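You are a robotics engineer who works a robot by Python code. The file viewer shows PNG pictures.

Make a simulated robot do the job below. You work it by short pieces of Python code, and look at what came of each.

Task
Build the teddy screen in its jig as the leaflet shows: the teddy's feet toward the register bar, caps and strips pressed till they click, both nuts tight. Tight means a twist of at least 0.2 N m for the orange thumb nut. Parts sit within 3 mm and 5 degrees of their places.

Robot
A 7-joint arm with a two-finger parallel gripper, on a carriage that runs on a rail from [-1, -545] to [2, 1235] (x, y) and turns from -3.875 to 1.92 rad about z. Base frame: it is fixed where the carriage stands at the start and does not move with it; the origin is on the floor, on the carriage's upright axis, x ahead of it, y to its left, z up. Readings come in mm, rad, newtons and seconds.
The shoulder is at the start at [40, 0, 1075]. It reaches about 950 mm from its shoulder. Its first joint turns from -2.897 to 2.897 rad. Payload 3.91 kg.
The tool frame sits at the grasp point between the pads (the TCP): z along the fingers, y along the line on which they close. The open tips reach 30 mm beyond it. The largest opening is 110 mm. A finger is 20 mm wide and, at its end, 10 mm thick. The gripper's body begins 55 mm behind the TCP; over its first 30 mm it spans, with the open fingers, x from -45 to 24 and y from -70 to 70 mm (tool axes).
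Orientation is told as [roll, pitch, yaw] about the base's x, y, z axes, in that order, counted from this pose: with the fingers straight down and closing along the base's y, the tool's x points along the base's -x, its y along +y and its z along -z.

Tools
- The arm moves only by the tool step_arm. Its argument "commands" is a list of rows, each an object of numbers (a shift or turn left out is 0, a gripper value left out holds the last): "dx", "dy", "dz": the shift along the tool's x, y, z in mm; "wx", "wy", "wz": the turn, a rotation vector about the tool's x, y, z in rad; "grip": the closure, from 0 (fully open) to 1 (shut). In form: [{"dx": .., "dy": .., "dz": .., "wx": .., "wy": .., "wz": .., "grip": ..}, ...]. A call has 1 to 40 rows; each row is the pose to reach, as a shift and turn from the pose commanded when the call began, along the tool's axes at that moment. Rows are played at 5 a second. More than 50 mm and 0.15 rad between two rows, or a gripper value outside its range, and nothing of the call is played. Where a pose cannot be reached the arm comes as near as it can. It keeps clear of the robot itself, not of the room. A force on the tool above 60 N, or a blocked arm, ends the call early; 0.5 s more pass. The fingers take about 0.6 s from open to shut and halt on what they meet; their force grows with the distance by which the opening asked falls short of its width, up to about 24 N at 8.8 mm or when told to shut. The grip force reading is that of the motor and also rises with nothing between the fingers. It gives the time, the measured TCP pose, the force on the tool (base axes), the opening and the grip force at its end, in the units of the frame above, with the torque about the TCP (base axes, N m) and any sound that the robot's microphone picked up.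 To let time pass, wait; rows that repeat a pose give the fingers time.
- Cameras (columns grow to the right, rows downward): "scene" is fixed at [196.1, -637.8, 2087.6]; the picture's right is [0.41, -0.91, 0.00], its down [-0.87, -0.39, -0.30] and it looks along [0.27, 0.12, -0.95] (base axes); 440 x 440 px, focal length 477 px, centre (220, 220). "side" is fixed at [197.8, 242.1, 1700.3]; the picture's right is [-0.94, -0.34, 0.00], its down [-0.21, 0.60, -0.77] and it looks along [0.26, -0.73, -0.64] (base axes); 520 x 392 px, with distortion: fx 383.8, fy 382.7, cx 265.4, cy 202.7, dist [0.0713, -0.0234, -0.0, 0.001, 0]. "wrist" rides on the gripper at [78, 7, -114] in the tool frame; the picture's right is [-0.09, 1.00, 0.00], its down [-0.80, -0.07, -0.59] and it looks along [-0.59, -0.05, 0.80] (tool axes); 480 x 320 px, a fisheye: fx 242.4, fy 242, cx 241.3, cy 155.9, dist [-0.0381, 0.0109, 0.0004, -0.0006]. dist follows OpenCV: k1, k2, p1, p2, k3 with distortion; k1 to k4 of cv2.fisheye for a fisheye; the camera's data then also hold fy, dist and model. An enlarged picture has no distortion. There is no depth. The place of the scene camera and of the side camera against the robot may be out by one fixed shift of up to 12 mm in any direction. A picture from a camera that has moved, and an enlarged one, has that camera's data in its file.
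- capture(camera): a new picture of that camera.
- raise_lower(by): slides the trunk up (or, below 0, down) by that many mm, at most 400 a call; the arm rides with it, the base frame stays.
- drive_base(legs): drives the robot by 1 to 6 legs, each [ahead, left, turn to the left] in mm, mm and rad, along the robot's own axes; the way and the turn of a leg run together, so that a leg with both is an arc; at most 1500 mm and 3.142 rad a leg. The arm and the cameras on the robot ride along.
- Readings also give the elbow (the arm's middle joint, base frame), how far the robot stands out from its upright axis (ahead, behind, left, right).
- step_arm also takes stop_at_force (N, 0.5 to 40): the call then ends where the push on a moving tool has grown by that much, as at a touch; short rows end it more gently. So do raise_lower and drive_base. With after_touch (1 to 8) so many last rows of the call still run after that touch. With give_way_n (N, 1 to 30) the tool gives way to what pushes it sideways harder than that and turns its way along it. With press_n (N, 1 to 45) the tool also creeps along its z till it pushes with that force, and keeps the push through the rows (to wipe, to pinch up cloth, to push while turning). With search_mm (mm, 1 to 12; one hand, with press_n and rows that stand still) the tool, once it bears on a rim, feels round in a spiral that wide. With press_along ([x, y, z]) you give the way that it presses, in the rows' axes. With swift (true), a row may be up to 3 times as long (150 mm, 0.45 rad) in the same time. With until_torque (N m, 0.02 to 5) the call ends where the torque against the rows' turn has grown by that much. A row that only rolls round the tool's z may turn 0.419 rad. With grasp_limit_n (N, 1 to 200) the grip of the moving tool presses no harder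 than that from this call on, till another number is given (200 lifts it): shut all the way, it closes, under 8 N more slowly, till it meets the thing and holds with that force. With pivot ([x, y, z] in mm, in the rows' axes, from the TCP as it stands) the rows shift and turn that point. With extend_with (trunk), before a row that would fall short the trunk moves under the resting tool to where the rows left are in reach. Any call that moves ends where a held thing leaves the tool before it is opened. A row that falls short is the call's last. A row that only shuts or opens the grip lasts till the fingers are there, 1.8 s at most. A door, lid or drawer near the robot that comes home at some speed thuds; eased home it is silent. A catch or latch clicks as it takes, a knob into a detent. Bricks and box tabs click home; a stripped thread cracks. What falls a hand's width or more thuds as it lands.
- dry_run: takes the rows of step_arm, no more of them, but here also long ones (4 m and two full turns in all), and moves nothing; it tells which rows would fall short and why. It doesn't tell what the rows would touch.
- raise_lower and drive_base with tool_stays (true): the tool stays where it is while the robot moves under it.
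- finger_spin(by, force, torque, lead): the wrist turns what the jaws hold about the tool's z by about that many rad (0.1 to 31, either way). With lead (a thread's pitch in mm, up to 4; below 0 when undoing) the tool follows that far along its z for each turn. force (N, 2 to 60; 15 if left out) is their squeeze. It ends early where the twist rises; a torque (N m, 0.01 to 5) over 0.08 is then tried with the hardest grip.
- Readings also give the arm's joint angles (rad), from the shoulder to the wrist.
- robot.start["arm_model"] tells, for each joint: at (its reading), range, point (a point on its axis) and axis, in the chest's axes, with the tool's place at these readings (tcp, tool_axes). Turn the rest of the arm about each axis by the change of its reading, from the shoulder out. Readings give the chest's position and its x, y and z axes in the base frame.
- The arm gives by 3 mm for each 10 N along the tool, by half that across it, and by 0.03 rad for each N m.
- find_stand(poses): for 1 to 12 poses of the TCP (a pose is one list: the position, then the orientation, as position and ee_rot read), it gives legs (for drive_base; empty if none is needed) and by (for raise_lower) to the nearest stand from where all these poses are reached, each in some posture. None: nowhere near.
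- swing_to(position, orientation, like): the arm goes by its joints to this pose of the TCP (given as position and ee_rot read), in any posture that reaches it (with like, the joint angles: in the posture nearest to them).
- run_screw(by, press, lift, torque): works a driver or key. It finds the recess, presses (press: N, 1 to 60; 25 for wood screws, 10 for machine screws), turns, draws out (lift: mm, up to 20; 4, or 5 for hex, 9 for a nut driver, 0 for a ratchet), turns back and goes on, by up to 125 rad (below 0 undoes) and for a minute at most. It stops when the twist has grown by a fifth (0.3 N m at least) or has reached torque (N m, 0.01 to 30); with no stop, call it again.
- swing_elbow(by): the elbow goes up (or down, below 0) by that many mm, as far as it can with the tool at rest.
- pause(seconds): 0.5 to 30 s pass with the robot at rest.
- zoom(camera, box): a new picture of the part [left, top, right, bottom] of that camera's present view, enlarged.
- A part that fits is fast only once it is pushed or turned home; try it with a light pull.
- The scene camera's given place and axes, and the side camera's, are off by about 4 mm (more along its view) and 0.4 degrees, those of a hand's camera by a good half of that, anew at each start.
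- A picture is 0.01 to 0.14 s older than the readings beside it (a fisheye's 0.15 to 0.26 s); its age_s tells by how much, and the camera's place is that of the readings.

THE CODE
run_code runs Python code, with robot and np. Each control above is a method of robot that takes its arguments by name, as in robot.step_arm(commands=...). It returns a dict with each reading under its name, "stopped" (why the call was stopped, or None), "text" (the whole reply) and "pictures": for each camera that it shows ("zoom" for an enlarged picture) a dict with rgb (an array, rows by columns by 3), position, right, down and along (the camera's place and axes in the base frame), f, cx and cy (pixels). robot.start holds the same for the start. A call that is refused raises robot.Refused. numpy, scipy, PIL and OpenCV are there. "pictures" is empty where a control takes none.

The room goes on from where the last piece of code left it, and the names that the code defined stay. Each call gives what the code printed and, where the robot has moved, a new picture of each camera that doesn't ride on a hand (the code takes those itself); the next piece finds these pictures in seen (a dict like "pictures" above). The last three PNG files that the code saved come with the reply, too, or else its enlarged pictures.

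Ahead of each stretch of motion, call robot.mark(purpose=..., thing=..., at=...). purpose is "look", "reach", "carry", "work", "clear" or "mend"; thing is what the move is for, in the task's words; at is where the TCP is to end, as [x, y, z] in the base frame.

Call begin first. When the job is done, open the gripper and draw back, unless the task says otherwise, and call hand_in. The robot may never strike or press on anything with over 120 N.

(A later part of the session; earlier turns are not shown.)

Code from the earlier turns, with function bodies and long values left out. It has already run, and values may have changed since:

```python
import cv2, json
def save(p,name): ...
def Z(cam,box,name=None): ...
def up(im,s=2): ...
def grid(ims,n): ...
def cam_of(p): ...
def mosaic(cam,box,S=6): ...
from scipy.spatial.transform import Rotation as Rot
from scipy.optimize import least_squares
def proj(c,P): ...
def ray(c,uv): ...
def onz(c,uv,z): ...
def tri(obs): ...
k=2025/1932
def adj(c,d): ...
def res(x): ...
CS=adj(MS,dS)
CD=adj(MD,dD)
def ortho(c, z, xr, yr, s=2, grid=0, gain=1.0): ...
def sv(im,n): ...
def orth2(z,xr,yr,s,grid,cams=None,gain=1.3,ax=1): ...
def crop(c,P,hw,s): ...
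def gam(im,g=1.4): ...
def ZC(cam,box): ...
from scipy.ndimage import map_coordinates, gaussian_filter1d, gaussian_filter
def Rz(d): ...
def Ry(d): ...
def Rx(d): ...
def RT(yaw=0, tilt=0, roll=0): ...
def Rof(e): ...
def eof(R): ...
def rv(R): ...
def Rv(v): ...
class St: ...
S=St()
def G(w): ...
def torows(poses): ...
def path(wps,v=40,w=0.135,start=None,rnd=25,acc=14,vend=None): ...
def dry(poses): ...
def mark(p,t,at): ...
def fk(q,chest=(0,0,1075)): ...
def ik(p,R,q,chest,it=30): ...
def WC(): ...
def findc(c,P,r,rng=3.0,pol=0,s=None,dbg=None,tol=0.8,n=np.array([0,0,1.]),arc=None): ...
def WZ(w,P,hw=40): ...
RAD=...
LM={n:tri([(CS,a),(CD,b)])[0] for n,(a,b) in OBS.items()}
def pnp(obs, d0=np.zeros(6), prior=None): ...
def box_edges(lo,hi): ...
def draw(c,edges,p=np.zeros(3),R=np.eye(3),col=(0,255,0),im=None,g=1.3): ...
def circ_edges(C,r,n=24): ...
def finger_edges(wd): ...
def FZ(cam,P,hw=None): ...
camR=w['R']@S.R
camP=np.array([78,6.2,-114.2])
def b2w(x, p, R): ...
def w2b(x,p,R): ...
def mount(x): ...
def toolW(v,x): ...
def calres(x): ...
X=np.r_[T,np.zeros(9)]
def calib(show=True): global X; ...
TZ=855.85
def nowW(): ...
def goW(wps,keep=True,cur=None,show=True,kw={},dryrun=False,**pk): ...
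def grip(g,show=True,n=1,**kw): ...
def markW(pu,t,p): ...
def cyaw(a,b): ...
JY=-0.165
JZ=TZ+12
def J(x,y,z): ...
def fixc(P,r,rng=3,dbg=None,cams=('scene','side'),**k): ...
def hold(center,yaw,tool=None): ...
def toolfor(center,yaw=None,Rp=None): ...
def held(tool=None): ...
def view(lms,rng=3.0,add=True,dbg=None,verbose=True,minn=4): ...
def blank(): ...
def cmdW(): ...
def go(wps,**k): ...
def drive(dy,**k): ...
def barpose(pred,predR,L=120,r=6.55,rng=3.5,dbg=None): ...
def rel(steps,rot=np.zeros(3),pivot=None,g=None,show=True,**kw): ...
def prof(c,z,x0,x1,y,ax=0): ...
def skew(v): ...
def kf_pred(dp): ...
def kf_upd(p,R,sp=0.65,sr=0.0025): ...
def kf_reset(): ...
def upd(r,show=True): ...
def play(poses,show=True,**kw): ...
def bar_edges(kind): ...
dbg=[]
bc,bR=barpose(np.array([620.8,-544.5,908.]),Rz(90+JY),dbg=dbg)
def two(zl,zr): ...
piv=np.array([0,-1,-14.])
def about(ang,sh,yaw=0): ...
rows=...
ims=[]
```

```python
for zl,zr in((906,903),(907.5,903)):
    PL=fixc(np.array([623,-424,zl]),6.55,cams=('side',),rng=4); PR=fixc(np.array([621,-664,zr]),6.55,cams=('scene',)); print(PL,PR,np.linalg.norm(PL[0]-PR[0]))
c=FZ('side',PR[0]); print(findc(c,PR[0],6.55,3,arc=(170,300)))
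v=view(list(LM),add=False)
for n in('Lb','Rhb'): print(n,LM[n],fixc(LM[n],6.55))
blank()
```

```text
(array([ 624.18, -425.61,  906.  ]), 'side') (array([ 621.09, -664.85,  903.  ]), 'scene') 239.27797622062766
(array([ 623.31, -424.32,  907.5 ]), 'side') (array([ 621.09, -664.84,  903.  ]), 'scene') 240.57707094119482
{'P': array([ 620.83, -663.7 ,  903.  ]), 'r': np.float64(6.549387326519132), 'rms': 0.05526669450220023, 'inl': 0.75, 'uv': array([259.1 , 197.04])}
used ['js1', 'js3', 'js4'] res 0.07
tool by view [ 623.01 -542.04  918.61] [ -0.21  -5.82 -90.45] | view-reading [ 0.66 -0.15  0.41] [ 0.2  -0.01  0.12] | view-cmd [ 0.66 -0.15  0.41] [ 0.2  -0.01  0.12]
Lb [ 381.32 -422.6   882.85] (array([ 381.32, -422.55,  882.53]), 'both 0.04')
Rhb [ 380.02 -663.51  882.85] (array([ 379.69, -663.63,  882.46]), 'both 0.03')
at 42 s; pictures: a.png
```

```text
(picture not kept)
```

```python
rows=[about(0,(-1.2,0.2,0),.2),about(0,(-2.1,0.4,0),.2),about(-0.3,(-2.0,0.5,-2),.2),about(-0.7,(-1.9,0.7,-4.5),.2),about(-1.0,(-1.8,0.8,-7),.2)]
play(rows,stop_at_force=7)
two(JZ+30,JZ+30)
ims=[]
for cam,P in [('side',J(115,115,900)),('scene',J(115,-115,900)),('side',J(115,-115,900))]:
    c=crop(FZ(cam,P),P,70,3); ims.append(gam(c['rgb']))
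sv(np.hstack(ims),'e.png')
```

```text
time_s: 43.6 | position: [628.8, -535.4, 905.2] | ee_rot: [0.007, -0.131, -1.571] | ft_force: [-1.0, 4.7, 0.5] | torque: [-0.03, -0.02, 0.02] | gripper_width: 29.4 | finger_force: 23.7 | joint angles: [-0.269, 0.913, -0.677, 1.482, 0.506, 0.908, 1.073] | elbow: [352.6, -354.6, 1286.4]
   meas-cmd [ 0.1  -1.44  2.12] [-0.49 -0.56  0.39] W [ 620.64 -542.29  913.3 ]
(array([ 621.29, -424.72,  897.85]), 'side') (array([ 621.05, -664.4 ,  897.85]), 'scene')
at 44 s; pictures: scene, side, e.png
```

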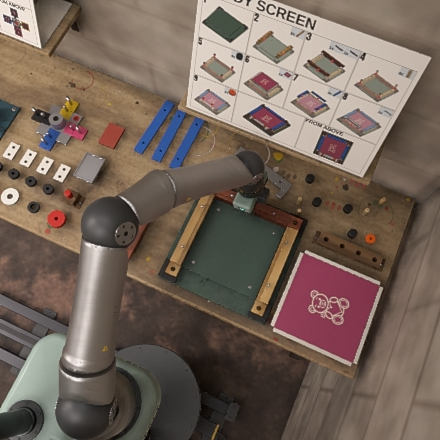

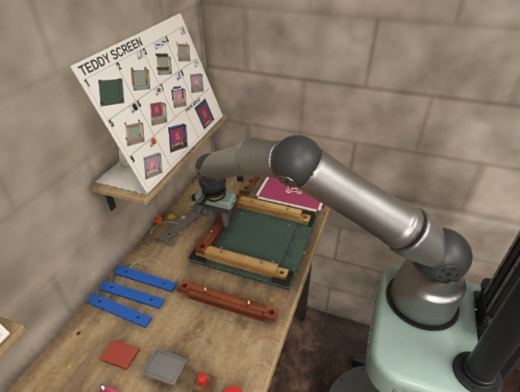

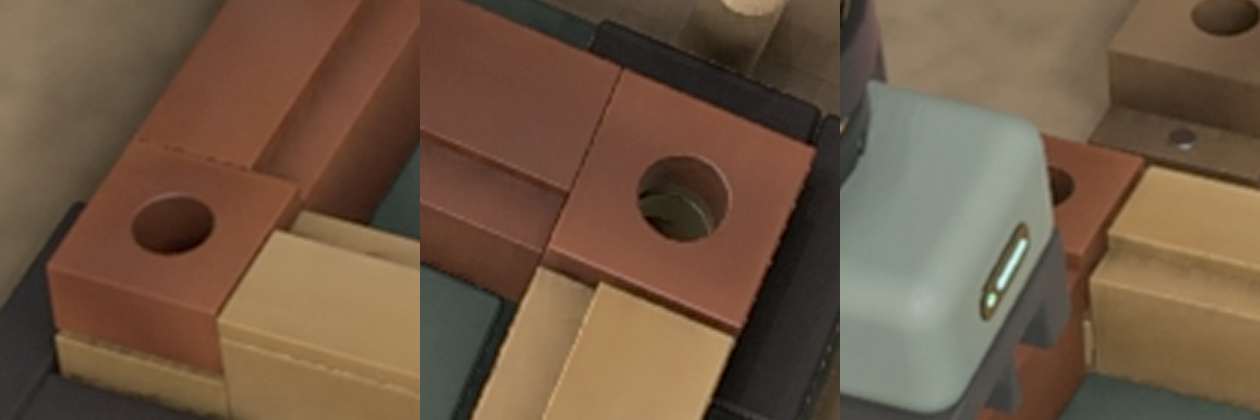

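```python
rel([(-0.2,1.3,-0.6)],show=False)
print(S.r['ft_force'],S.r['torque'])
markW('clear','dark bar',nowW()[0]+[0,0,55])
grip(G(44),show=False)
two(JZ+30,JZ+30)
for n in('Lb','Rhb'): print(n,LM[n],fixc(LM[n],6.55))
ims=[]
for cam,P in [('side',J(115,115,900)),('scene',J(115,-115,900)),('side',J(115,-115,900))]:
    c=crop(FZ(cam,P),P,70,3); ims.append(gam(c['rgb']))
sv(np.hstack(ims),'e.png')
```

```text
[0.4, 2.2, 1.8] [0.14, 0.01, -0.01]
(array([ 620.73, -424.03,  897.85]), 'side') (array([ 620.39, -664.4 ,  897.85]), 'scene')
Lb [ 381.32 -422.6   882.85] (array([ 381.1 , -422.57,  882.55]), 'both 0.03')
Rhb [ 380.02 -663.51  882.85] (array([ 379.67, -663.55,  882.26]), 'both 0.04')
at 45 s; pictures: scene, side, e.png
```

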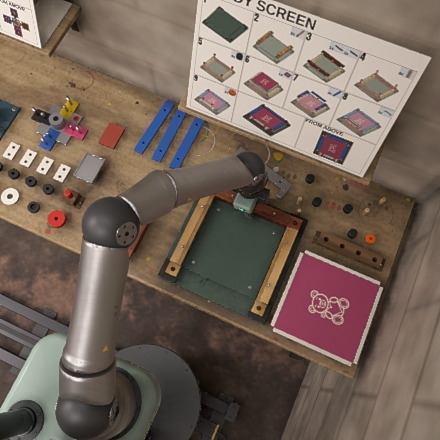

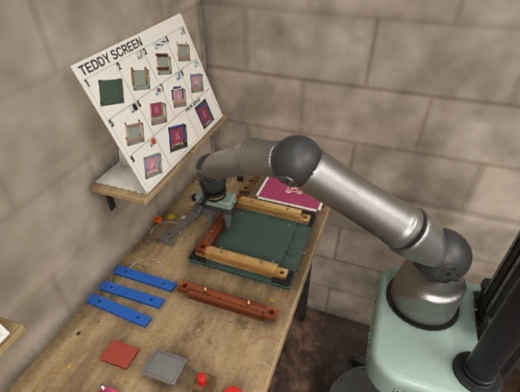

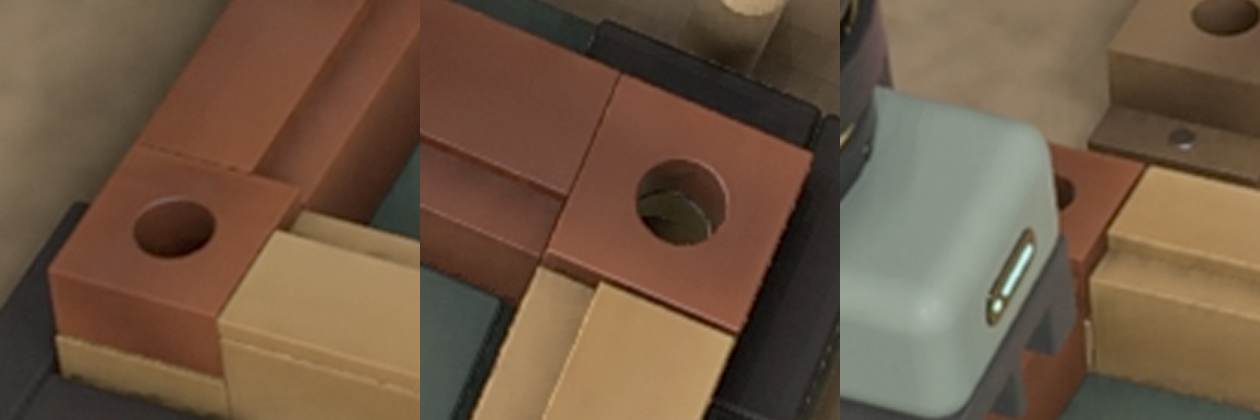

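```python
p,R=cmdW()
c,yw=cyaw('D1a','D1b'); print(c,yw)
markW('reach','dark bar with threaded studs',(c[0],c[1],898.5))
go([(p+[0,0,52],R,None),(p+[-50,60,62],RT(-75),None),((c[0]+10,c[1]-10,968),RT(yw-5),G(46)),((c[0],c[1],945),RT(yw),G(46)),((c[0],c[1],898.5),RT(yw),G(46))],v=42,acc=14,rnd=18,vend=7)
for n,P in(('BL',J(120,119,JZ+30)),('BR',J(119.5,-121.5,JZ+30))): 
    a=fixc(P,6.55); print(n,a)
    if a[0] is not None: LM[n]=a[0]; RAD[n]=6.55
del LM['La'],LM['Rha']
for n in('Lb','Rhb'): a=fixc(LM[n],6.55); print(n,a); LM[n]=a[0] if a[0] is not None else LM[n]
w=WC(); sv(up(gam(w['rgb'],1.2),1.5),'a.png')
```

```text
[ 486.46 -292.31  885.83] -0.23779805355254377
time_s: 49.0 | position: [494.0, -285.8, 888.8] | ee_rot: [-0.008, -0.002, -0.007] | ft_force: [-0.1, 0.0, -0.8] | torque: [0.0, -0.04, -0.03] | gripper_width: 45.9 | finger_force: 0.1 | joint angles: [-0.492, 0.597, -0.262, 1.967, 0.244, 0.606, 0.087] | elbow: [256.0, -308.9, 1367.1]
   meas-cmd [-0.41 -0.27 -1.53] [-0.47 -0.07 -0.21] W [ 486.04 -292.58  896.97]
BL (array([ 620.95, -424.24,  897.86]), 'both 0.17')
BR (array([ 620.32, -664.44,  897.81]), 'both 0.07')
Lb (array([ 381.1 , -422.57,  882.55]), 'both 0.02')
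Rhb (array([ 379.67, -663.54,  882.28]), 'both 0.04')
at 49 s; pictures: scene, side, a.png
```

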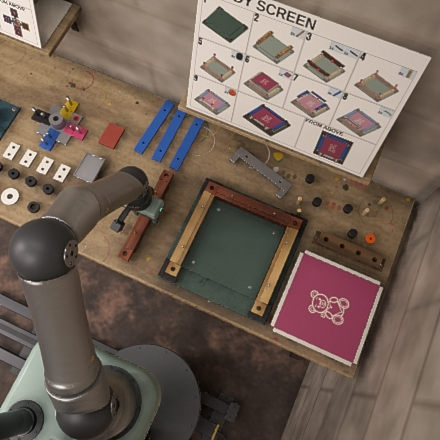

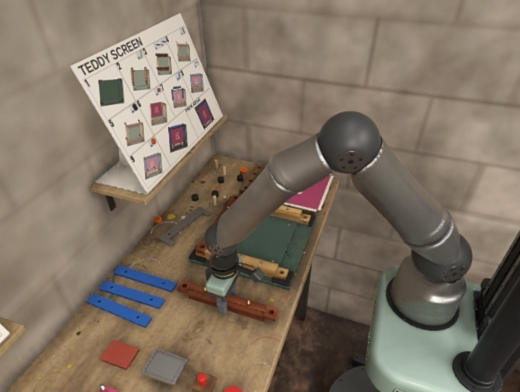

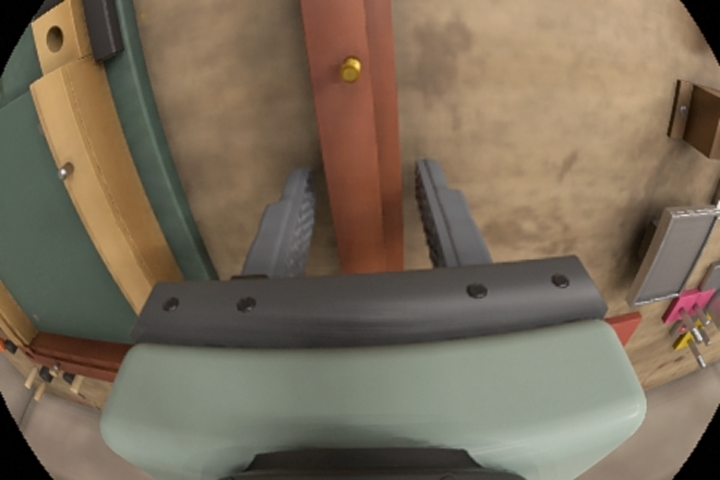

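```python
grip(1.0,show=False)
bc,bR=barpose(c,Rz(yw)); hold(bc,np.degrees(np.arctan2(bR[1,0],bR[0,0]))); print(S.hp)
del LM['D1a'],LM['D1b']
p,R=nowW()
tF=np.array([380.15,-543.1,JZ+30]); yF=-90-0.3
tp,tR=toolfor(tF+[-2.5,0,22],yF); print(tp,np.degrees(eof(tR)))
markW('carry','dark bar with threaded studs',tp-[-2.5,0,22])
go([(p+[0,0,58],R,None),(p+[-15,-40,74],RT(-12),None),(tp+[12,35,42],RT(-80),None),(tp+[0,0,32],tR,None),(tp,tR,None)],v=42,acc=12,vend=6,rnd=22)
hc,hR=held(); dbg=[]; bc,bR=barpose(hc,hR,dbg=dbg); print('pred',hc)
v=view(list(LM)); print(held(v['tool'])[0])
sv(grid(dbg,4),'a.png')
```

```text
seen [(120, 'scene'), (120, 'side'), (-120, 'scene'), (-120, 'side')] res 0.5 centre [ 486.73 -292.84  885.71] rpy [ 0.    0.04 -0.25]
[-0.45  0.23 11.27]
[ 377.51 -542.62  931.12] [ -0.47  -0.19 -90.04]
time_s: 54.1 | position: [385.0, -537.6, 923.5] | ee_rot: [-0.01, -0.001, -1.565] | ft_force: [-0.2, -0.7, -2.4] | torque: [-0.03, 0.0, 0.01] | gripper_width: 29.5 | finger_force: 23.6 | joint angles: [-0.286, 0.41, -0.702, 2.302, 0.478, 0.579, 0.789] | elbow: [219.3, -393.8, 1415.4]
   meas-cmd [-0.65 -1.67  0.67] [0.12 0.15 0.32] W [ 376.86 -544.28  931.79]
seen [(120, 'scene'), (-120, 'side')] res 0.1 centre [ 376.96 -545.34  919.02] rpy [ -0.15  -0.04 -89.73]
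pred [ 376.97 -544.74  920.52]
used ['js1', 'js2', 'BR'] res 0.05
tool by view [ 377.03 -543.65  932.17] [ -0.58  -0.19 -89.57] | view-reading [0.17 0.64 0.39] [-0.13 -0.04  0.15] | view-cmd [-0.17  0.08  0.63] [-0.04  0.06  0.37]
[ 377.15 -544.13  920.91]
at 54 s; pictures: scene, side, a.png
```

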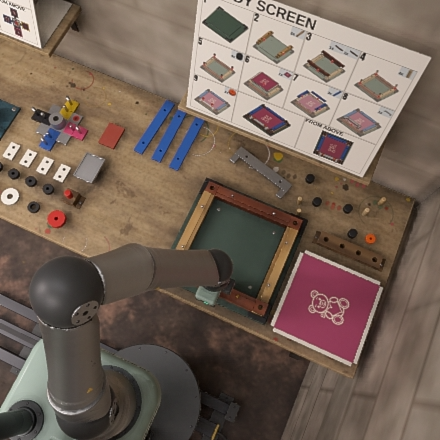

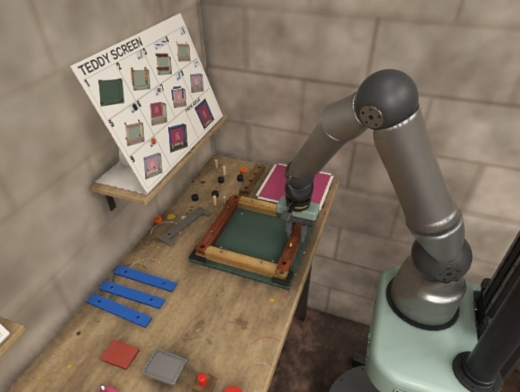

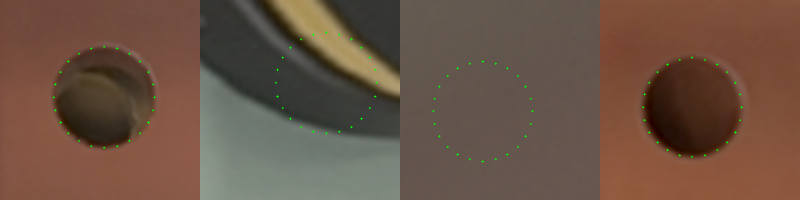

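```python
d=tF-bc; print(d)
rel([(1.0,d[1],-2),(d[0]-1.4,d[1],-5),(d[0]-1.3,d[1],-8.5),(d[0]-1.0,d[1],-11),(d[0]+0.4,d[1],-11.8),(d[0]+0.4,d[1],-15),(d[0]+0.3,d[1],-18.5),(d[0]+0.2,d[1],d[2]-0.6)],rot=(0,0,np.radians(yF+89.73)),stop_at_force=6)
bc,bR=barpose(tF,Rz(yF)); ims=[]
for cam,P in [('side',J(-115,115,900)),('scene',J(-115,-115,900)),('side',J(-115,-115,900))]:
    c=crop(FZ(cam,P),P,70,3); ims.append(gam(c['rgb']))
sv(np.hstack(ims),'e.png')
```

```text
[  3.19   2.24 -21.17]
time_s: 56.3 | position: [389.0, -534.2, 905.6] | ee_rot: [-0.008, -0.005, -1.58] | ft_force: [1.5, 0.1, -1.2] | torque: [0.13, -0.01, 0.02] | gripper_width: 29.5 | finger_force: 23.6 | joint angles: [-0.257, 0.456, -0.658, 2.3, 0.531, 0.543, 0.768] | elbow: [233.4, -391.0, 1402.6] | stopped in row 8: the force on the tool changed by as much as was asked; the commanded pose now lies on the row's line, as far along as the tool got
   meas-cmd [  3.66   2.85 -17.66] [-0.14 -0.01 -0.63] W [ 380.85 -540.89  913.88]
STOPPED: stopped in row 8: the force on the tool changed by as much as was asked; the commanded pose now lies on the row's line, as far along as the tool got
seen [(120, 'scene'), (-120, 'side')] res 0.1 centre [ 381.65 -542.88  897.52] rpy [ -0.    -0.08 -90.09]
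at 56 s; pictures: scene, side, e.png
```

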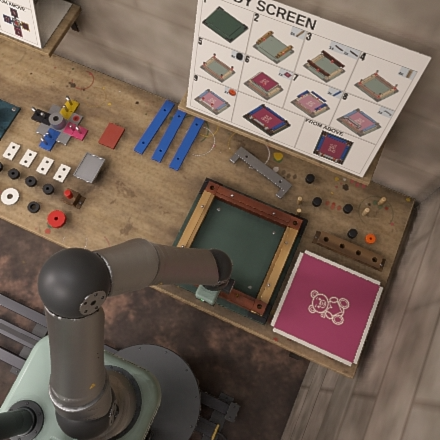

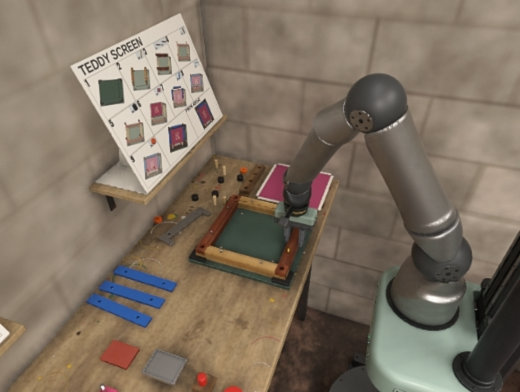

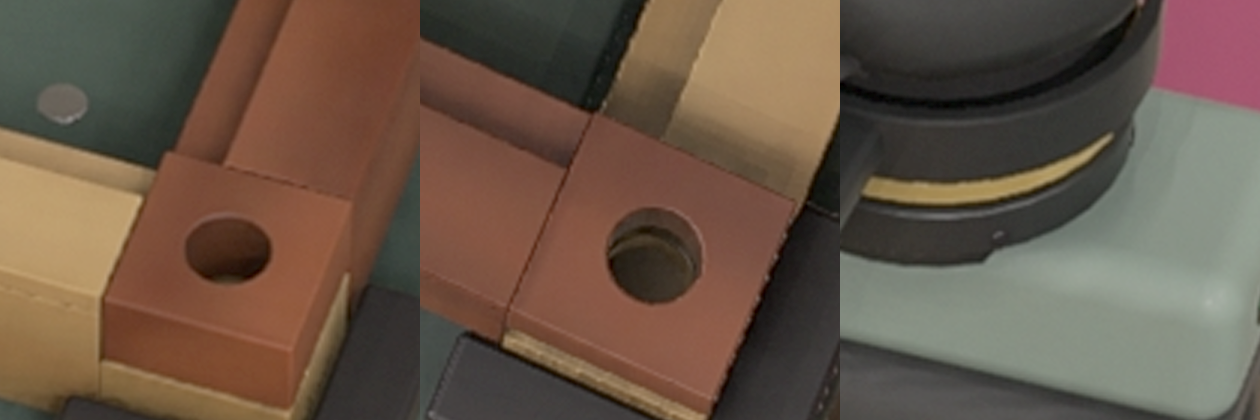

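```python
rel([(-0.9,-0.3,0)],show=False)
bc,bR=barpose(tF+[0.8,0,0],Rz(yF)); print(S.r['ft_force'])
blank()
```

```text
seen [(120, 'scene'), (-120, 'side')] res 0.1 centre [ 381.2  -542.93  897.81] rpy [ -0.    -0.07 -89.86]
[1.1, 1.5, -1.0]
at 57 s; pictures: scene, side, a.png
```

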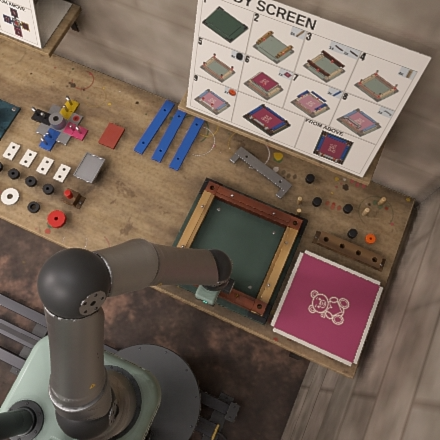

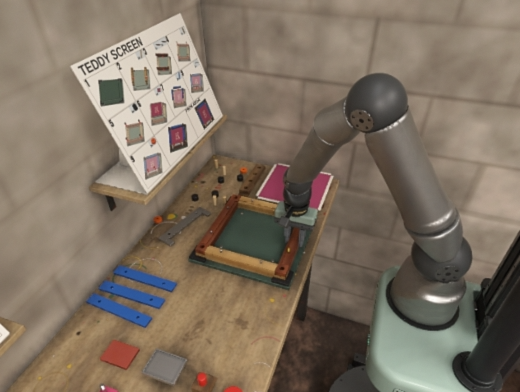

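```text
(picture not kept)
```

```python
rel([(-0.6,-0.3,0.3)],rot=(0,0,np.radians(-0.45)),show=False)
bc,bR=barpose(tF+[0.8,0,0],Rz(yF)); print(S.r['ft_force'],S.r['torque'])
# meanwhile: measure pegs, caps and nuts in the first mosaics
dbg=[]
PARTS={}
for n,P,r_ in [('p1',(691.2,-651.3,892.7),5.5),('p2',(658.2,-660.9,892.7),5.5),('p3',(734.5,-825.9,892.7),5.5),('p4',(781.5,-856,892.7),5.5),
   ('c1',(768,-655,872.5),11.3),('c2',(712,-697,872.5),11.3),('c3',(728,-781,872.5),11.3),('c4',(668,-816,872.5),11.3),('n1',(672.7,-863.8,869.5),3.2)]:
    a=findc(CS,P,r_,3.5,dbg=dbg,tol=1.0); b=findc(CD,P,r_,3.5,dbg=dbg,tol=1.0)
    Q,e=tri([(CS,a['uv']),(CD,b['uv'])]); PARTS[n]=Q; print(n,Q,e[0].round(2),round(a['r'],2),round(b['r'],2),round(a['inl'],2),round(b['inl'],2))
sv(grid(dbg,6),'a.png')
```

```text
seen [(120, 'scene'), (-120, 'side')] res 0.1 centre [ 381.08 -542.92  897.52] rpy [  0.   -0.1 -89.8]
[2.6, 4.5, -0.6] [0.05, -0.09, 0.25]
p1 [ 691.37 -651.53  892.85] 0.05 5.74 6.09 0.85 0.68
p2 [ 658.68 -661.09  892.76] 0.01 5.71 5.91 0.81 0.57
p3 [ 734.52 -825.76  894.05] 0.14 5.71 5.4 0.78 0.5
p4 [ 781.35 -855.82  894.35] 0.23 5.74 5.41 0.64 0.42
c1 [ 769.08 -655.22  872.86] 0.2 11.63 11.11 0.78 0.58
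c2 [ 712.86 -697.23  872.74] 0.15 11.63 11.16 0.76 0.53
c3 [ 728.71 -780.44  873.03] 0.18 11.64 11.13 0.76 0.5
c4 [ 667.31 -815.38  873.02] 0.07 11.65 11.05 0.83 0.51
n1 [ 672.52 -863.71  870.06] 0.01 3.35 3.22 1.0 0.81
at 57 s; pictures: scene, side, a.png
```

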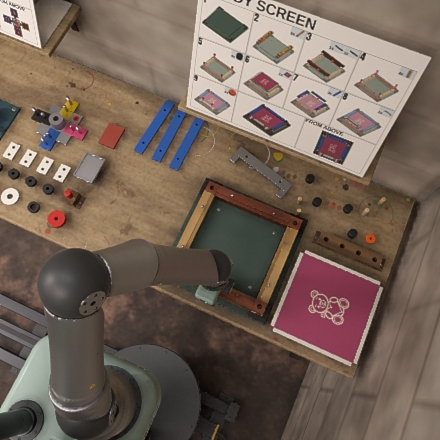

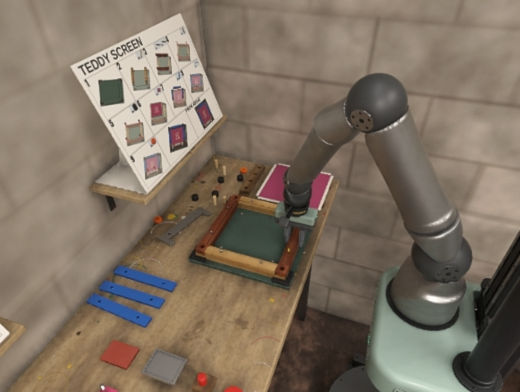

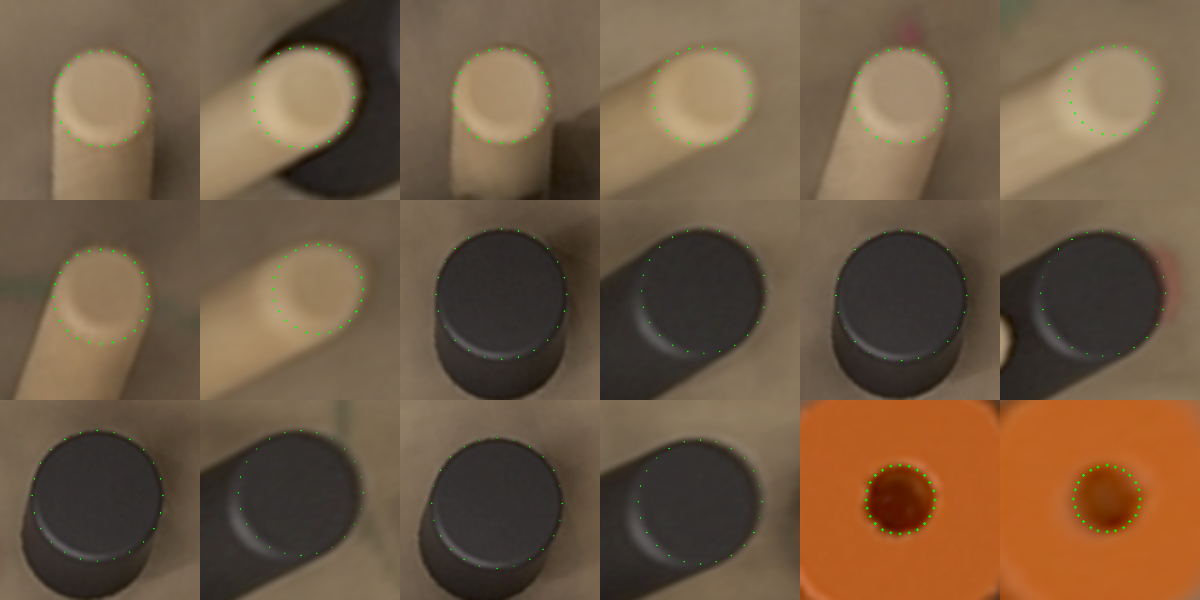

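```python
P=J(-120,-120,JZ+15); c=FZ('scene',P,25)
sv(np.hstack([ortho(c,z,(355,405),(-690,-635),14,5,1.6) for z in(JZ+30,JZ+15)]),'f.png')
print(findc(c,np.array([381,-663.5,JZ+15]),6.55,2,arc=(-60,60)))
for n in('BL','BR'): print(n,LM[n],fixc(LM[n],6.55))
```

```text
{'P': array([ 381.35, -663.63,  882.85]), 'r': np.float64(6.5502805379836255), 'rms': 0.02789398108642782, 'inl': 1.0, 'uv': array([225.08, 219.21])}
BL [ 620.95 -424.24  897.86] (array([ 621.3 , -424.21,  897.83]), 'both 0.16')
BR [ 620.32 -664.44  897.81] (array([ 620.3 , -664.42,  897.78]), 'both 0.08')
at 57 s; pictures: f.png
```

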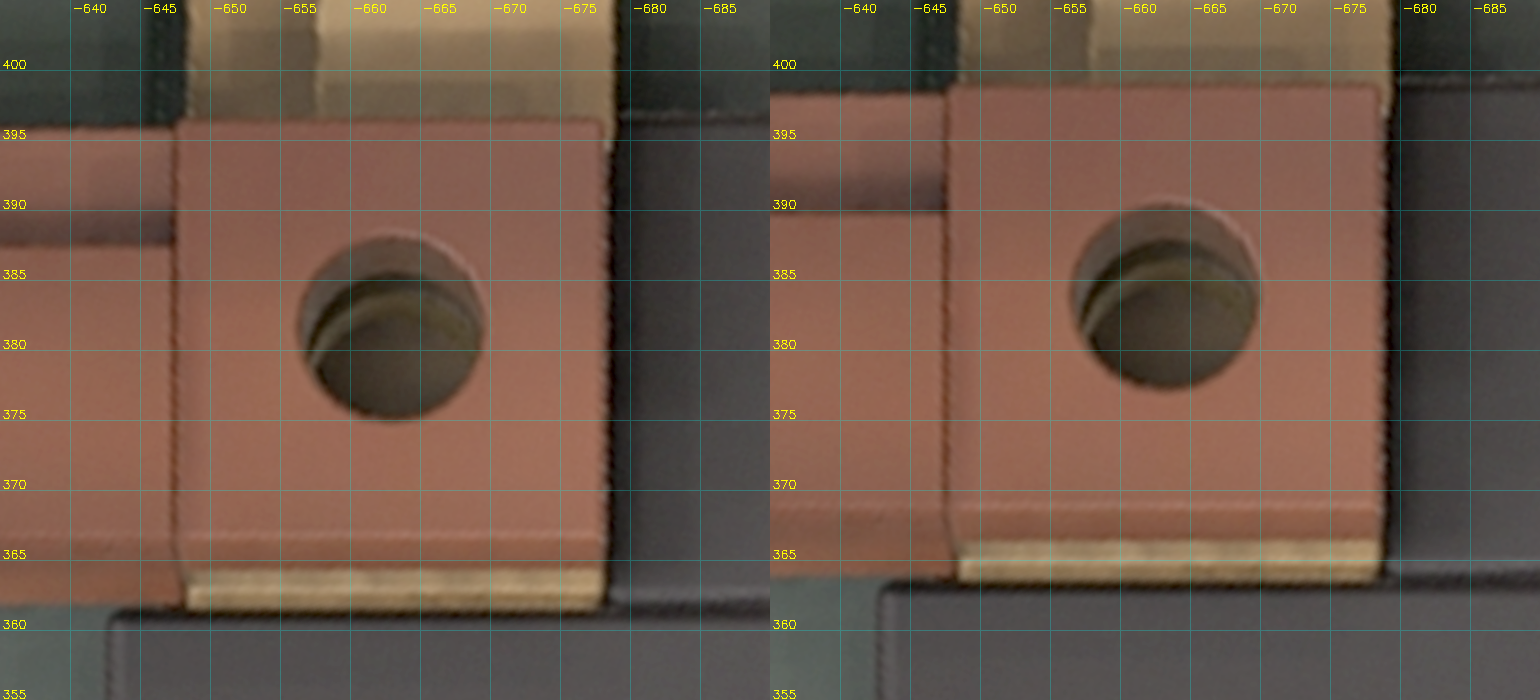

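```python
rel([(0.1,0.1,1.3)],show=False)
bc,bR=barpose(tF+[0.5,0,0.7],Rz(yF)); print(S.r['ft_force'],S.r['torque']); blank()
```

```text
seen [(120, 'scene'), (-120, 'side')] res 0.1 centre [ 380.52 -542.99  899.27] rpy [  0.     0.03 -90.09]
[0.7, 1.6, -1.5] [0.11, -0.06, 0.02]
at 58 s; pictures: scene, side, a.png
```

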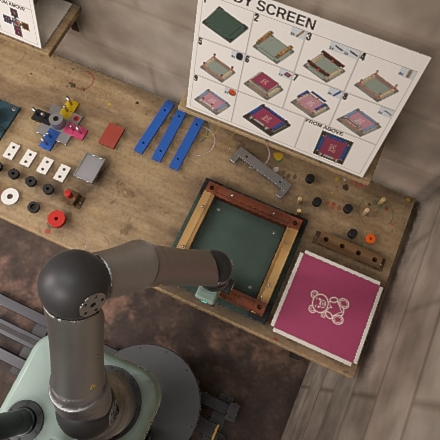

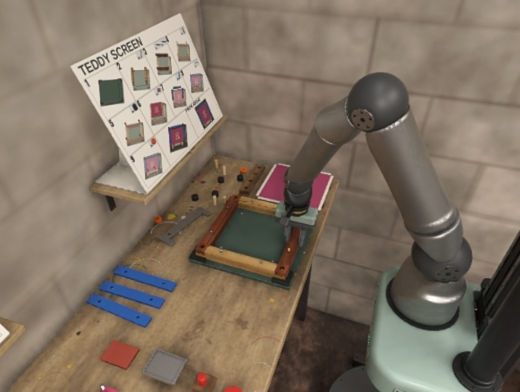

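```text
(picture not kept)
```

```python
markW('clear','dark bar with threaded studs',nowW()[0]+[0,0,50])
grip(G(42),show=False)
bc,bR=barpose(tF+[0.5,0,0],Rz(yF)); del LM['Lb'],LM['Rhb']
LM['FR']=bc+bR@[120,0,0]; LM['FL']=bc+bR@[-120,0,0]; RAD['FR']=RAD['FL']=6.55; LM['BL'][0]=621.3
for n in('FR','FL','BL','BR'): LM[n][2]=JZ+30
print('right wall',onz(CS,np.array([1385,1575])*k,8),onz(CS,np.array([1245,1932])*k,8))
for yy in(-950,-960,-970):
    d=ray(CD,(833,50)); print(CD['pos']+d*(yy-CD['pos'][1])/d[1])
print('nut2',onz(CD,(490.5,473.5),TZ+14.2))
d=ray(CD,(218,428)); print('bracket',CD['pos']+d*(836-CD['pos'][0])/d[0]); d=ray(CD,(244,408)); print(CD['pos']+d*(836-CD['pos'][0])/d[0])
def boxpts(lo,hi,st=4):
    ax=[np.linspace(l,h,max(2,int(abs(h-l)/st)+1)) for l,h in zip(lo,hi)]
    P=np.stack(np.meshgrid(*ax,indexing='ij'),-1).reshape(-1,3); m=np.zeros(len(P),bool)
    for j in range(3): m|=(P[:,j]==ax[j][0])|(P[:,j]==ax[j][-1])
    return P[m]
BODY=np.vstack([boxpts((-24,-57,-98),(24,57,-55),6),boxpts((-46,-18,-112),(-24,18,-72),6),camP+boxpts((-12,-12,-27),(12,12,0),6)@camR])
def fingpts(wd): return np.vstack([boxpts((-10,sg*wd/2,8),(10,sg*(wd/2+10),30),2.5) for sg in(1,-1)]+[boxpts((-10,sg*wd/2,-55),(10,sg*(wd/2+15),8),5) for sg in(1,-1)])
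ENV={}
def addbox(n,lo,hi): ENV[n]=('b',np.minimum(lo,hi).astype(float),np.maximum(lo,hi).astype(float))
def addcyl(n,c,r,z0,z1): ENV[n]=('c',np.array(c[:2],float),r,z0,z1)
addbox('table',(320,-936,800),(841,1000,TZ)); addbox('wall',(841,-2000,0),(1000,2000,3000)); addbox('rwall',(-2000,-1200,0),(2000,-955,3000))
addbox('shelf',(683,-776,1116),(841,-313,1137)); addbox('leaflet',(690,-760,1137),(841,-330,1450))
addbox('br1',(825,-375,1010),(841,-335,1116)); addbox('br2',(825,-755,1010),(841,-715,1116))
addbox('jig',(350,-693,TZ),(651,-392,876)); addbox('frame',(365,-679,TZ),(636.5,-407,898))
addbox('rack',(603,-922,TZ),(639,-726,874)); addbox('screen',(341,-933,TZ),(569,-705,882))
for n in('p1','p2','p3','p4'): addcyl(n,PARTS[n],6,TZ,894)
for n in('c1','c2','c3','c4'): addcyl(n,PARTS[n],11.8,TZ,873.5)
PARTS['n2']=onz(CD,(490.5,473.5),TZ+14.2)
for n in('n1','n2'): addcyl(n,PARTS[n],13.3,TZ,870.2)
addbox('reg',(680,-618,TZ),(783,-425,864))
def sdf(o,P):
    if o[0]=='b':
        q=np.maximum(o[1]-P,P-o[2]); return np.linalg.norm(np.maximum(q,0),axis=-1)+np.minimum(q.max(-1),0)
    q=np.stack([np.linalg.norm(P[:,:2]-o[1],axis=1)-o[2],np.maximum(o[3]-P[:,2],P[:,2]-o[4])],-1)
    return np.linalg.norm(np.maximum(q,0),axis=-1)+np.minimum(q.max(-1),0)
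def chest(): return np.array(S.r['chest position'],float)
def clear(p,R,wd,q=None,ch=None,skip=()):
    """p,R in W; gives the least clearance of fingers, hand and arm"""
    out={}
    sets=[('fing',p+fingpts(wd)@R.T,0),('hand',p+BODY@R.T,0),('hand',p-np.linspace(135,205,6)[:,None]*R[:,2],42)]
    e=0
    if q is not None:
        ch=chest() if ch is None else ch; pb,Rb=w2b(X,p,R); q,e=ik(pb,Rb,q,ch); pts=fk(q,ch)[2]+X[:3]
        t=np.linspace(0,1,14)[:,None]; sets+=[('arm',pts[5]+(pts[3]-pts[5])*t,50),('arm',pts[1]+(pts[3]-pts[1])*t,60)]
    for k_,P,r_ in sets:
        for n,o in ENV.items():
            if n in skip: continue
            d=sdf(o,P).min()-r_
            if k_ not in out or d<out[k_][0]: out[k_]=(round(float(d),1),n)
    return out,q,e
def gpose(G_,yaw,tilt,gz=24): R=RT(yaw,tilt); return np.array(G_)-R@[0,0,gz],R
q0=np.array([0.3,0.9,-0.3,1.3,0.2,0.8,-0.3])
for chy in(-420,-520):
  for n in('p2','p1','p3','p4'):
    for yaw,tilt in[(0,15),(0,20),(-15,20),(-20,25),(0,25),(-20,30),(0,30),(-25,35)]:
        p,R=gpose([*PARTS[n][:2],888.5],yaw,tilt); o,q,e=clear(p,R,26,q0,np.array([0,chy,1075.]),skip=(n,))
        if o['hand'][0]>15 and o['arm'][0]>15 and e<1e-3: print(chy,n,yaw,tilt,o,'J4',q[3].round(2))
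blank()
```

```text
seen [(120, 'scene'), (-120, 'side')] res 0.0 centre [ 381.01 -542.66  897.63] rpy [  0.    -0.04 -90.2 ]
right wall [ 401.68 -966.73    8.  ] [ 134.9 -962.9    8. ]
[ 831.23 -950.    881.24]
[ 836.58 -960.    874.41]
[ 841.92 -970.    867.58]
nut2 [ 826.9  -512.11  870.05]
bracket [ 836.   -353.62 1027.73]
[ 836.   -371.36 1025.24]
-420 p2 0 15 {'fing': (4.1, 'jig'), 'hand': (40.4, 'shelf'), 'arm': (33.8, 'shelf')} J4 1.4
-420 p2 0 20 {'fing': (3.5, 'jig'), 'hand': (56.5, 'frame'), 'arm': (53.3, 'shelf')} J4 1.48
-420 p2 -15 20 {'fing': (2.9, 'frame'), 'hand': (56.5, 'frame'), 'arm': (50.7, 'shelf')} J4 1.51
-420 p2 -20 25 {'fing': (0.5, 'frame'), 'hand': (52.0, 'frame'), 'arm': (67.0, 'shelf')} J4 1.59
-420 p2 0 25 {'fing': (3.1, 'jig'), 'hand': (52.0, 'frame'), 'arm': (72.7, 'shelf')} J4 1.56
-420 p2 -20 30 {'fing': (-0.6, 'frame'), 'hand': (46.9, 'frame'), 'arm': (85.1, 'shelf')} J4 1.66
-420 p2 0 30 {'fing': (3.1, 'jig'), 'hand': (46.9, 'frame'), 'arm': (91.8, 'shelf')} J4 1.63
-420 p2 -25 35 {'fing': (-2.1, 'frame'), 'hand': (41.4, 'frame'), 'arm': (98.8, 'shelf')} J4 1.73
-420 p1 0 20 {'fing': (13.5, 'p2'), 'hand': (28.0, 'shelf'), 'arm': (21.0, 'shelf')} J4 1.36
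-420 p1 -15 20 {'fing': (9.8, 'p2'), 'hand': (25.6, 'shelf'), 'arm': (18.4, 'shelf')} J4 1.38
-420 p1 -20 25 {'fing': (7.2, 'p2'), 'hand': (41.6, 'shelf'), 'arm': (34.9, 'shelf')} J4 1.47
-420 p1 0 25 {'fing': (12.2, 'p2'), 'hand': (46.7, 'shelf'), 'arm': (40.6, 'shelf')} J4 1.44
-420 p1 -20 30 {'fing': (5.9, 'p2'), 'hand': (46.9, 'frame'), 'arm': (53.4, 'shelf')} J4 1.55
-420 p1 0 30 {'fing': (10.9, 'p2'), 'hand': (46.9, 'frame'), 'arm': (60.0, 'shelf')} J4 1.52
-420 p1 -25 35 {'fing': (2.9, 'p2'), 'hand': (41.4, 'frame'), 'arm': (67.6, 'shelf')} J4 1.62
-420 p3 0 25 {'fing': (11.8, 'c3'), 'hand': (28.2, 'shelf'), 'arm': (19.9, 'shelf')} J4 0.65
-420 p3 0 30 {'fing': (11.6, 'c3'), 'hand': (43.4, 'shelf'), 'arm': (35.1, 'shelf')} J4 0.8
-420 p3 -25 35 {'fing': (13.8, 'c3'), 'hand': (36.4, 'shelf'), 'arm': (28.3, 'shelf')} J4 1.06
-520 p2 0 15 {'fing': (4.1, 'jig'), 'hand': (40.4, 'shelf'), 'arm': (33.8, 'shelf')} J4 1.54
-520 p2 0 20 {'fing': (3.5, 'jig'), 'hand': (56.5, 'frame'), 'arm': (53.3, 'shelf')} J4 1.62
-520 p2 -15 20 {'fing': (2.9, 'frame'), 'hand': (56.5, 'frame'), 'arm': (50.7, 'shelf')} J4 1.63
-520 p2 -20 25 {'fing': (0.5, 'frame'), 'hand': (52.0, 'frame'), 'arm': (67.0, 'shelf')} J4 1.7
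-520 p2 0 25 {'fing': (3.1, 'jig'), 'hand': (52.0, 'frame'), 'arm': (72.7, 'shelf')} J4 1.69
-520 p2 -20 30 {'fing': (-0.6, 'frame'), 'hand': (46.9, 'frame'), 'arm': (85.1, 'shelf')} J4 1.77
-520 p2 0 30 {'fing': (3.1, 'jig'), 'hand': (46.9, 'frame'), 'arm': (91.8, 'shelf')} J4 1.76
-520 p2 -25 35 {'fing': (-2.1, 'frame'), 'hand': (41.4, 'frame'), 'arm': (98.8, 'shelf')} J4 1.82
-520 p1 0 20 {'fing': (13.5, 'p2'), 'hand': (28.0, 'shelf'), 'arm': (21.0, 'shelf')} J4 1.49
-520 p1 -15 20 {'fing': (9.8, 'p2'), 'hand': (25.6, 'shelf'), 'arm': (18.4, 'shelf')} J4 1.5
-520 p1 -20 25 {'fing': (7.2, 'p2'), 'hand': (41.6, 'shelf'), 'arm': (34.9, 'shelf')} J4 1.57
-520 p1 0 25 {'fing': (12.2, 'p2'), 'hand': (46.7, 'shelf'), 'arm': (40.6, 'shelf')} J4 1.57
-520 p1 -20 30 {'fing': (5.9, 'p2'), 'hand': (46.9, 'frame'), 'arm': (53.4, 'shelf')} J4 1.65
-520 p1 0 30 {'fing': (10.9, 'p2'), 'hand': (46.9, 'frame'), 'arm': (60.0, 'shelf')} J4 1.64
-520 p1 -25 35 {'fing': (2.9, 'p2'), 'hand': (41.4, 'frame'), 'arm': (67.6, 'shelf')} J4 1.7
-520 p3 0 25 {'fing': (11.8, 'c3'), 'hand': (28.2, 'shelf'), 'arm': (19.9, 'shelf')} J4 1.07
-520 p3 0 30 {'fing': (11.6, 'c3'), 'hand': (43.4, 'shelf'), 'arm': (35.1, 'shelf')} J4 1.16
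-520 p3 -25 35 {'fing': (13.8, 'c3'), 'hand': (36.4, 'shelf'), 'arm': (28.3, 'shelf')} J4 1.31
-520 p4 0 25 {'fing': (23.0, 'table'), 'hand': (40.3, 'shelf'), 'arm': (22.4, 'shelf')} J4 0.58
-520 p4 0 30 {'fing': (22.5, 'table'), 'hand': (42.2, 'rwall'), 'arm': (31.1, 'shelf')} J4 0.76
at 58 s; pictures: scene, side, a.png
```

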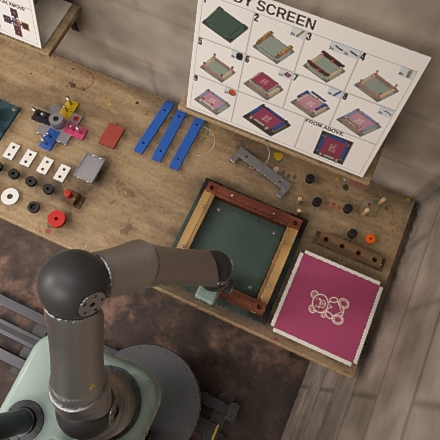

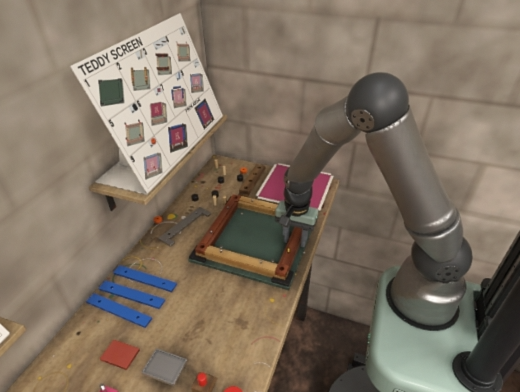

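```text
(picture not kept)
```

```python
def drive(dy,**k):
    r=robot.drive_base(legs=[[0,float(dy),0]],**k); upd(r); kf_reset(); return r
def hidden(c,P,tool,wd):
    p,R=tool; d=c['pos']-P; L=np.linalg.norm(d,axis=1); d=d/L[:,None]
    o=(P-p)@R; dt=d@R; hid=np.zeros(len(P),bool)
    bx=[((-25,-58,-99),(25,58,-54)),((-47,-19,-113),(-24,19,-71))]
    for sg in(1,-1):
        bx+=[((-10.7,sg*(wd/2-.2),7),(10.7,sg*(wd/2+10.7),30.7)),((-10.7,sg*(wd/2-.2),-55),(10.7,sg*(wd/2+16),9))]
    for a,b in bx:
        lo=np.minimum(a,b);hi=np.maximum(a,b); t1=(lo-o)/(dt+1e-12);t2=(hi-o)/(dt+1e-12)
        tn=np.minimum(t1,t2).max(1);tf=np.maximum(t1,t2).min(1); hid|=(tf>np.maximum(tn,0))&(tn<L)
    if L.mean()>500:
        pts=fk(S.r['joint angles'],chest())[2]+X[:3]; t=np.linspace(0,1,20)[:,None]
        sp=[(pts[5]+(pts[3]-pts[5])*t,50),(pts[1]+(pts[3]-pts[1])*t,62),(p-np.linspace(125,205,6)[:,None]*R[:,2],43),((p+R@[86,7,-125])[None],22)]
        for Q,r_ in sp:
            for q in Q: hid|=np.linalg.norm(np.cross(q-P,d),axis=1)<r_
    return hid
PEG=[(5.0,0),(5.95,1.0),(5.95,36.8),(5.0,37.8)]
CAP=[(11.7,0),(11.7,16.3),(10.9,17.2)]
NUT=[(7,0),(7,4),(12.8,4),(12.8,14.2)]
def fitrev(cams,prof,C,ax=(0,0,1.),tool=None,wd=None,sp=(1.5,1.5,1.0),sa=0.02,rngs=(2.0,1.0,0.5),name=None,zmin=None,verbose=True):
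    C=np.array(C,float); ax=np.array(ax,float); wd=S.r['gripper_width'] if wd is None else wd
    an=np.linspace(0,2*np.pi,90,endpoint=False)
    L=np.vstack([np.c_[r*np.cos(an),r*np.sin(an),an*0+z] for r,z in prof])
    Ra=Rot.align_vectors([ax],[[0,0,1]])[0].as_matrix(); zc=np.array([0,0,np.mean([z for r,z in prof])])
    def W_(x,Q): return C+Ra@zc+x[:3]+(Q-zc)@(Rv([x[3],x[4],0])@Ra).T
    x=np.zeros(5); ims=[cv2.GaussianBlur(c['rgb'].astype(np.float32),(0,0),0.8)**0.7 for c in cams]
    for rg in rngs:
        D=[]
        for c,im in zip(cams,ims):
            uv=proj(c,W_(x,L)); h=cv2.convexHull(uv.astype(np.float32),returnPoints=False)[:,0]; Q=L[h]; Qn=np.roll(Q,-1,0)
            sl=np.linalg.norm(Qn-Q,axis=1); cs=np.r_[0,np.cumsum(sl)]; t=np.arange(0.3,cs[-1],0.7); i=np.searchsorted(cs,t)-1
            Qs=Q[i]+(Qn[i]-Q[i])*((t-cs[i])/sl[i])[:,None]; tg=np.roll(uv[h],-1,0)[i]-uv[h][i]; n=np.c_[tg[:,1],-tg[:,0]]; n/=np.linalg.norm(n,axis=1)[:,None]
            Pw=W_(x,Qs); u=proj(c,Pw); ok=~hidden(c,Pw,tool,wd) if tool is not None else np.ones(len(u),bool)
            if zmin is not None: ok&=Pw[:,2]>zmin
            ok&=(u[:,0]>8)&(u[:,1]>8)&(u[:,0]<im.shape[1]-8)&(u[:,1]<im.shape[0]-8)
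            if ok.sum()<5: D.append(None); continue
            Qs,n,u=Qs[ok],n[ok],u[ok]; sc=c['f']/((C-c['pos'])@c['R'][2]); o=np.linspace(-rg,rg,41)*sc
            pp_=u[:,None]+o[None,:,None]*n[:,None]-.5; dl=max(0.7,0.12*sc)
            smp=lambda s_:np.stack([map_coordinates(im[...,j],[pp_[...,1]+s_*n[:,None,1],pp_[...,0]+s_*n[:,None,0]],order=1) for j in range(3)],-1)
            g=np.linalg.norm(smp(dl)-smp(-dl),axis=-1); j=(g*np.exp(-.5*(o/(sc*rg*1.3))**2)).argmax(1); gm=g[np.arange(len(j)),j]
            good=(j>0)&(j<40)&(gm>0.8); D.append((c,Qs[good],n[good],(u+o[j][:,None]*n)[good],sc,np.minimum(gm[good]/3,1)))
        def f(x): return np.concatenate([((proj(c,W_(x,Q))-u)*n).sum(1)/sc*wt/0.2 for c,Q,n,u,sc,wt in filter(None,D)]+[4*x[:3]/np.array(sp),4*x[3:]/sa])
        x=least_squares(f,x,loss='cauchy',f_scale=max(1,rg*2),x_scale=[1,1,1,.03,.03]).x
    B=W_(x,np.array([[0,0,0.],[0,0,1.]])); 
    if verbose: print('fit bottom',B[0],'axis lean deg',np.degrees((B[1]-B[0])[:2]),'n',[0 if d is None else len(d[1]) for d in D],'med',[None if d is None or len(d[1])==0 else round(float(np.median(np.abs(((proj(d[0],W_(x,d[1]))-d[3])*d[2]).sum(1)/d[4]))),2) for d in D])
    if name:
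        out=[]
        for c,d in zip(cams,D):
            sc=c['f']/((C-c['pos'])@c['R'][2]); cc=crop(c,W_(x,zc[None])[0],30*sc,450/(60*sc)); im=gam(cc['rgb'],1.4).copy()
            uv=proj(cc,W_(x,L)); h=cv2.convexHull(uv.astype(np.float32))[:,0]-.5
            cv2.polylines(im,[np.round(h*16).astype(np.int32)],True,(0,255,0),1,cv2.LINE_AA,4); out.append(cv2.resize(im,(450,450)))
        sv(np.hstack(out),name)
    return B[0],B[1]-B[0]
for n in('p1','p2','p3','p4','c1','c2','c3','c4'):
    b,a=fitrev([CS,CD],PEG if n[0]=='p' else CAP,[*PARTS[n][:2],TZ],sa=0.001,sp=(1,1,.1),name='g_%s.png'%n if n in('p3','c4') else None); PARTS[n]=np.r_[b[:2],TZ]
```

```text
fit bottom [ 691.04 -651.91  856.69] axis lean deg [-0.   0.5] n [154, 139] med [0.1, 0.16]
fit bottom [ 658.97 -661.52  855.51] axis lean deg [-0.    0.39] n [132, 126] med [0.09, 0.1]
fit bottom [ 735.15 -826.28  856.34] axis lean deg [-0.  0.] n [152, 137] med [0.06, 0.16]
fit bottom [ 781.87 -856.43  856.8 ] axis lean deg [-0.  0.] n [152, 158] med [0.06, 0.2]
fit bottom [ 769.18 -655.22  855.86] axis lean deg [ 0. -0.] n [152, 153] med [0.07, 0.05]
fit bottom [ 712.84 -697.23  855.85] axis lean deg [ 0. -0.] n [152, 145] med [0.07, 0.05]
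fit bottom [ 728.84 -780.55  855.89] axis lean deg [ 0. -0.] n [152, 153] med [0.07, 0.05]
fit bottom [ 667.47 -815.5   855.85] axis lean deg [ 0. -0.] n [152, 153] med [0.07, 0.05]
at 58 s; pictures: g_p3.png, g_c4.png
```

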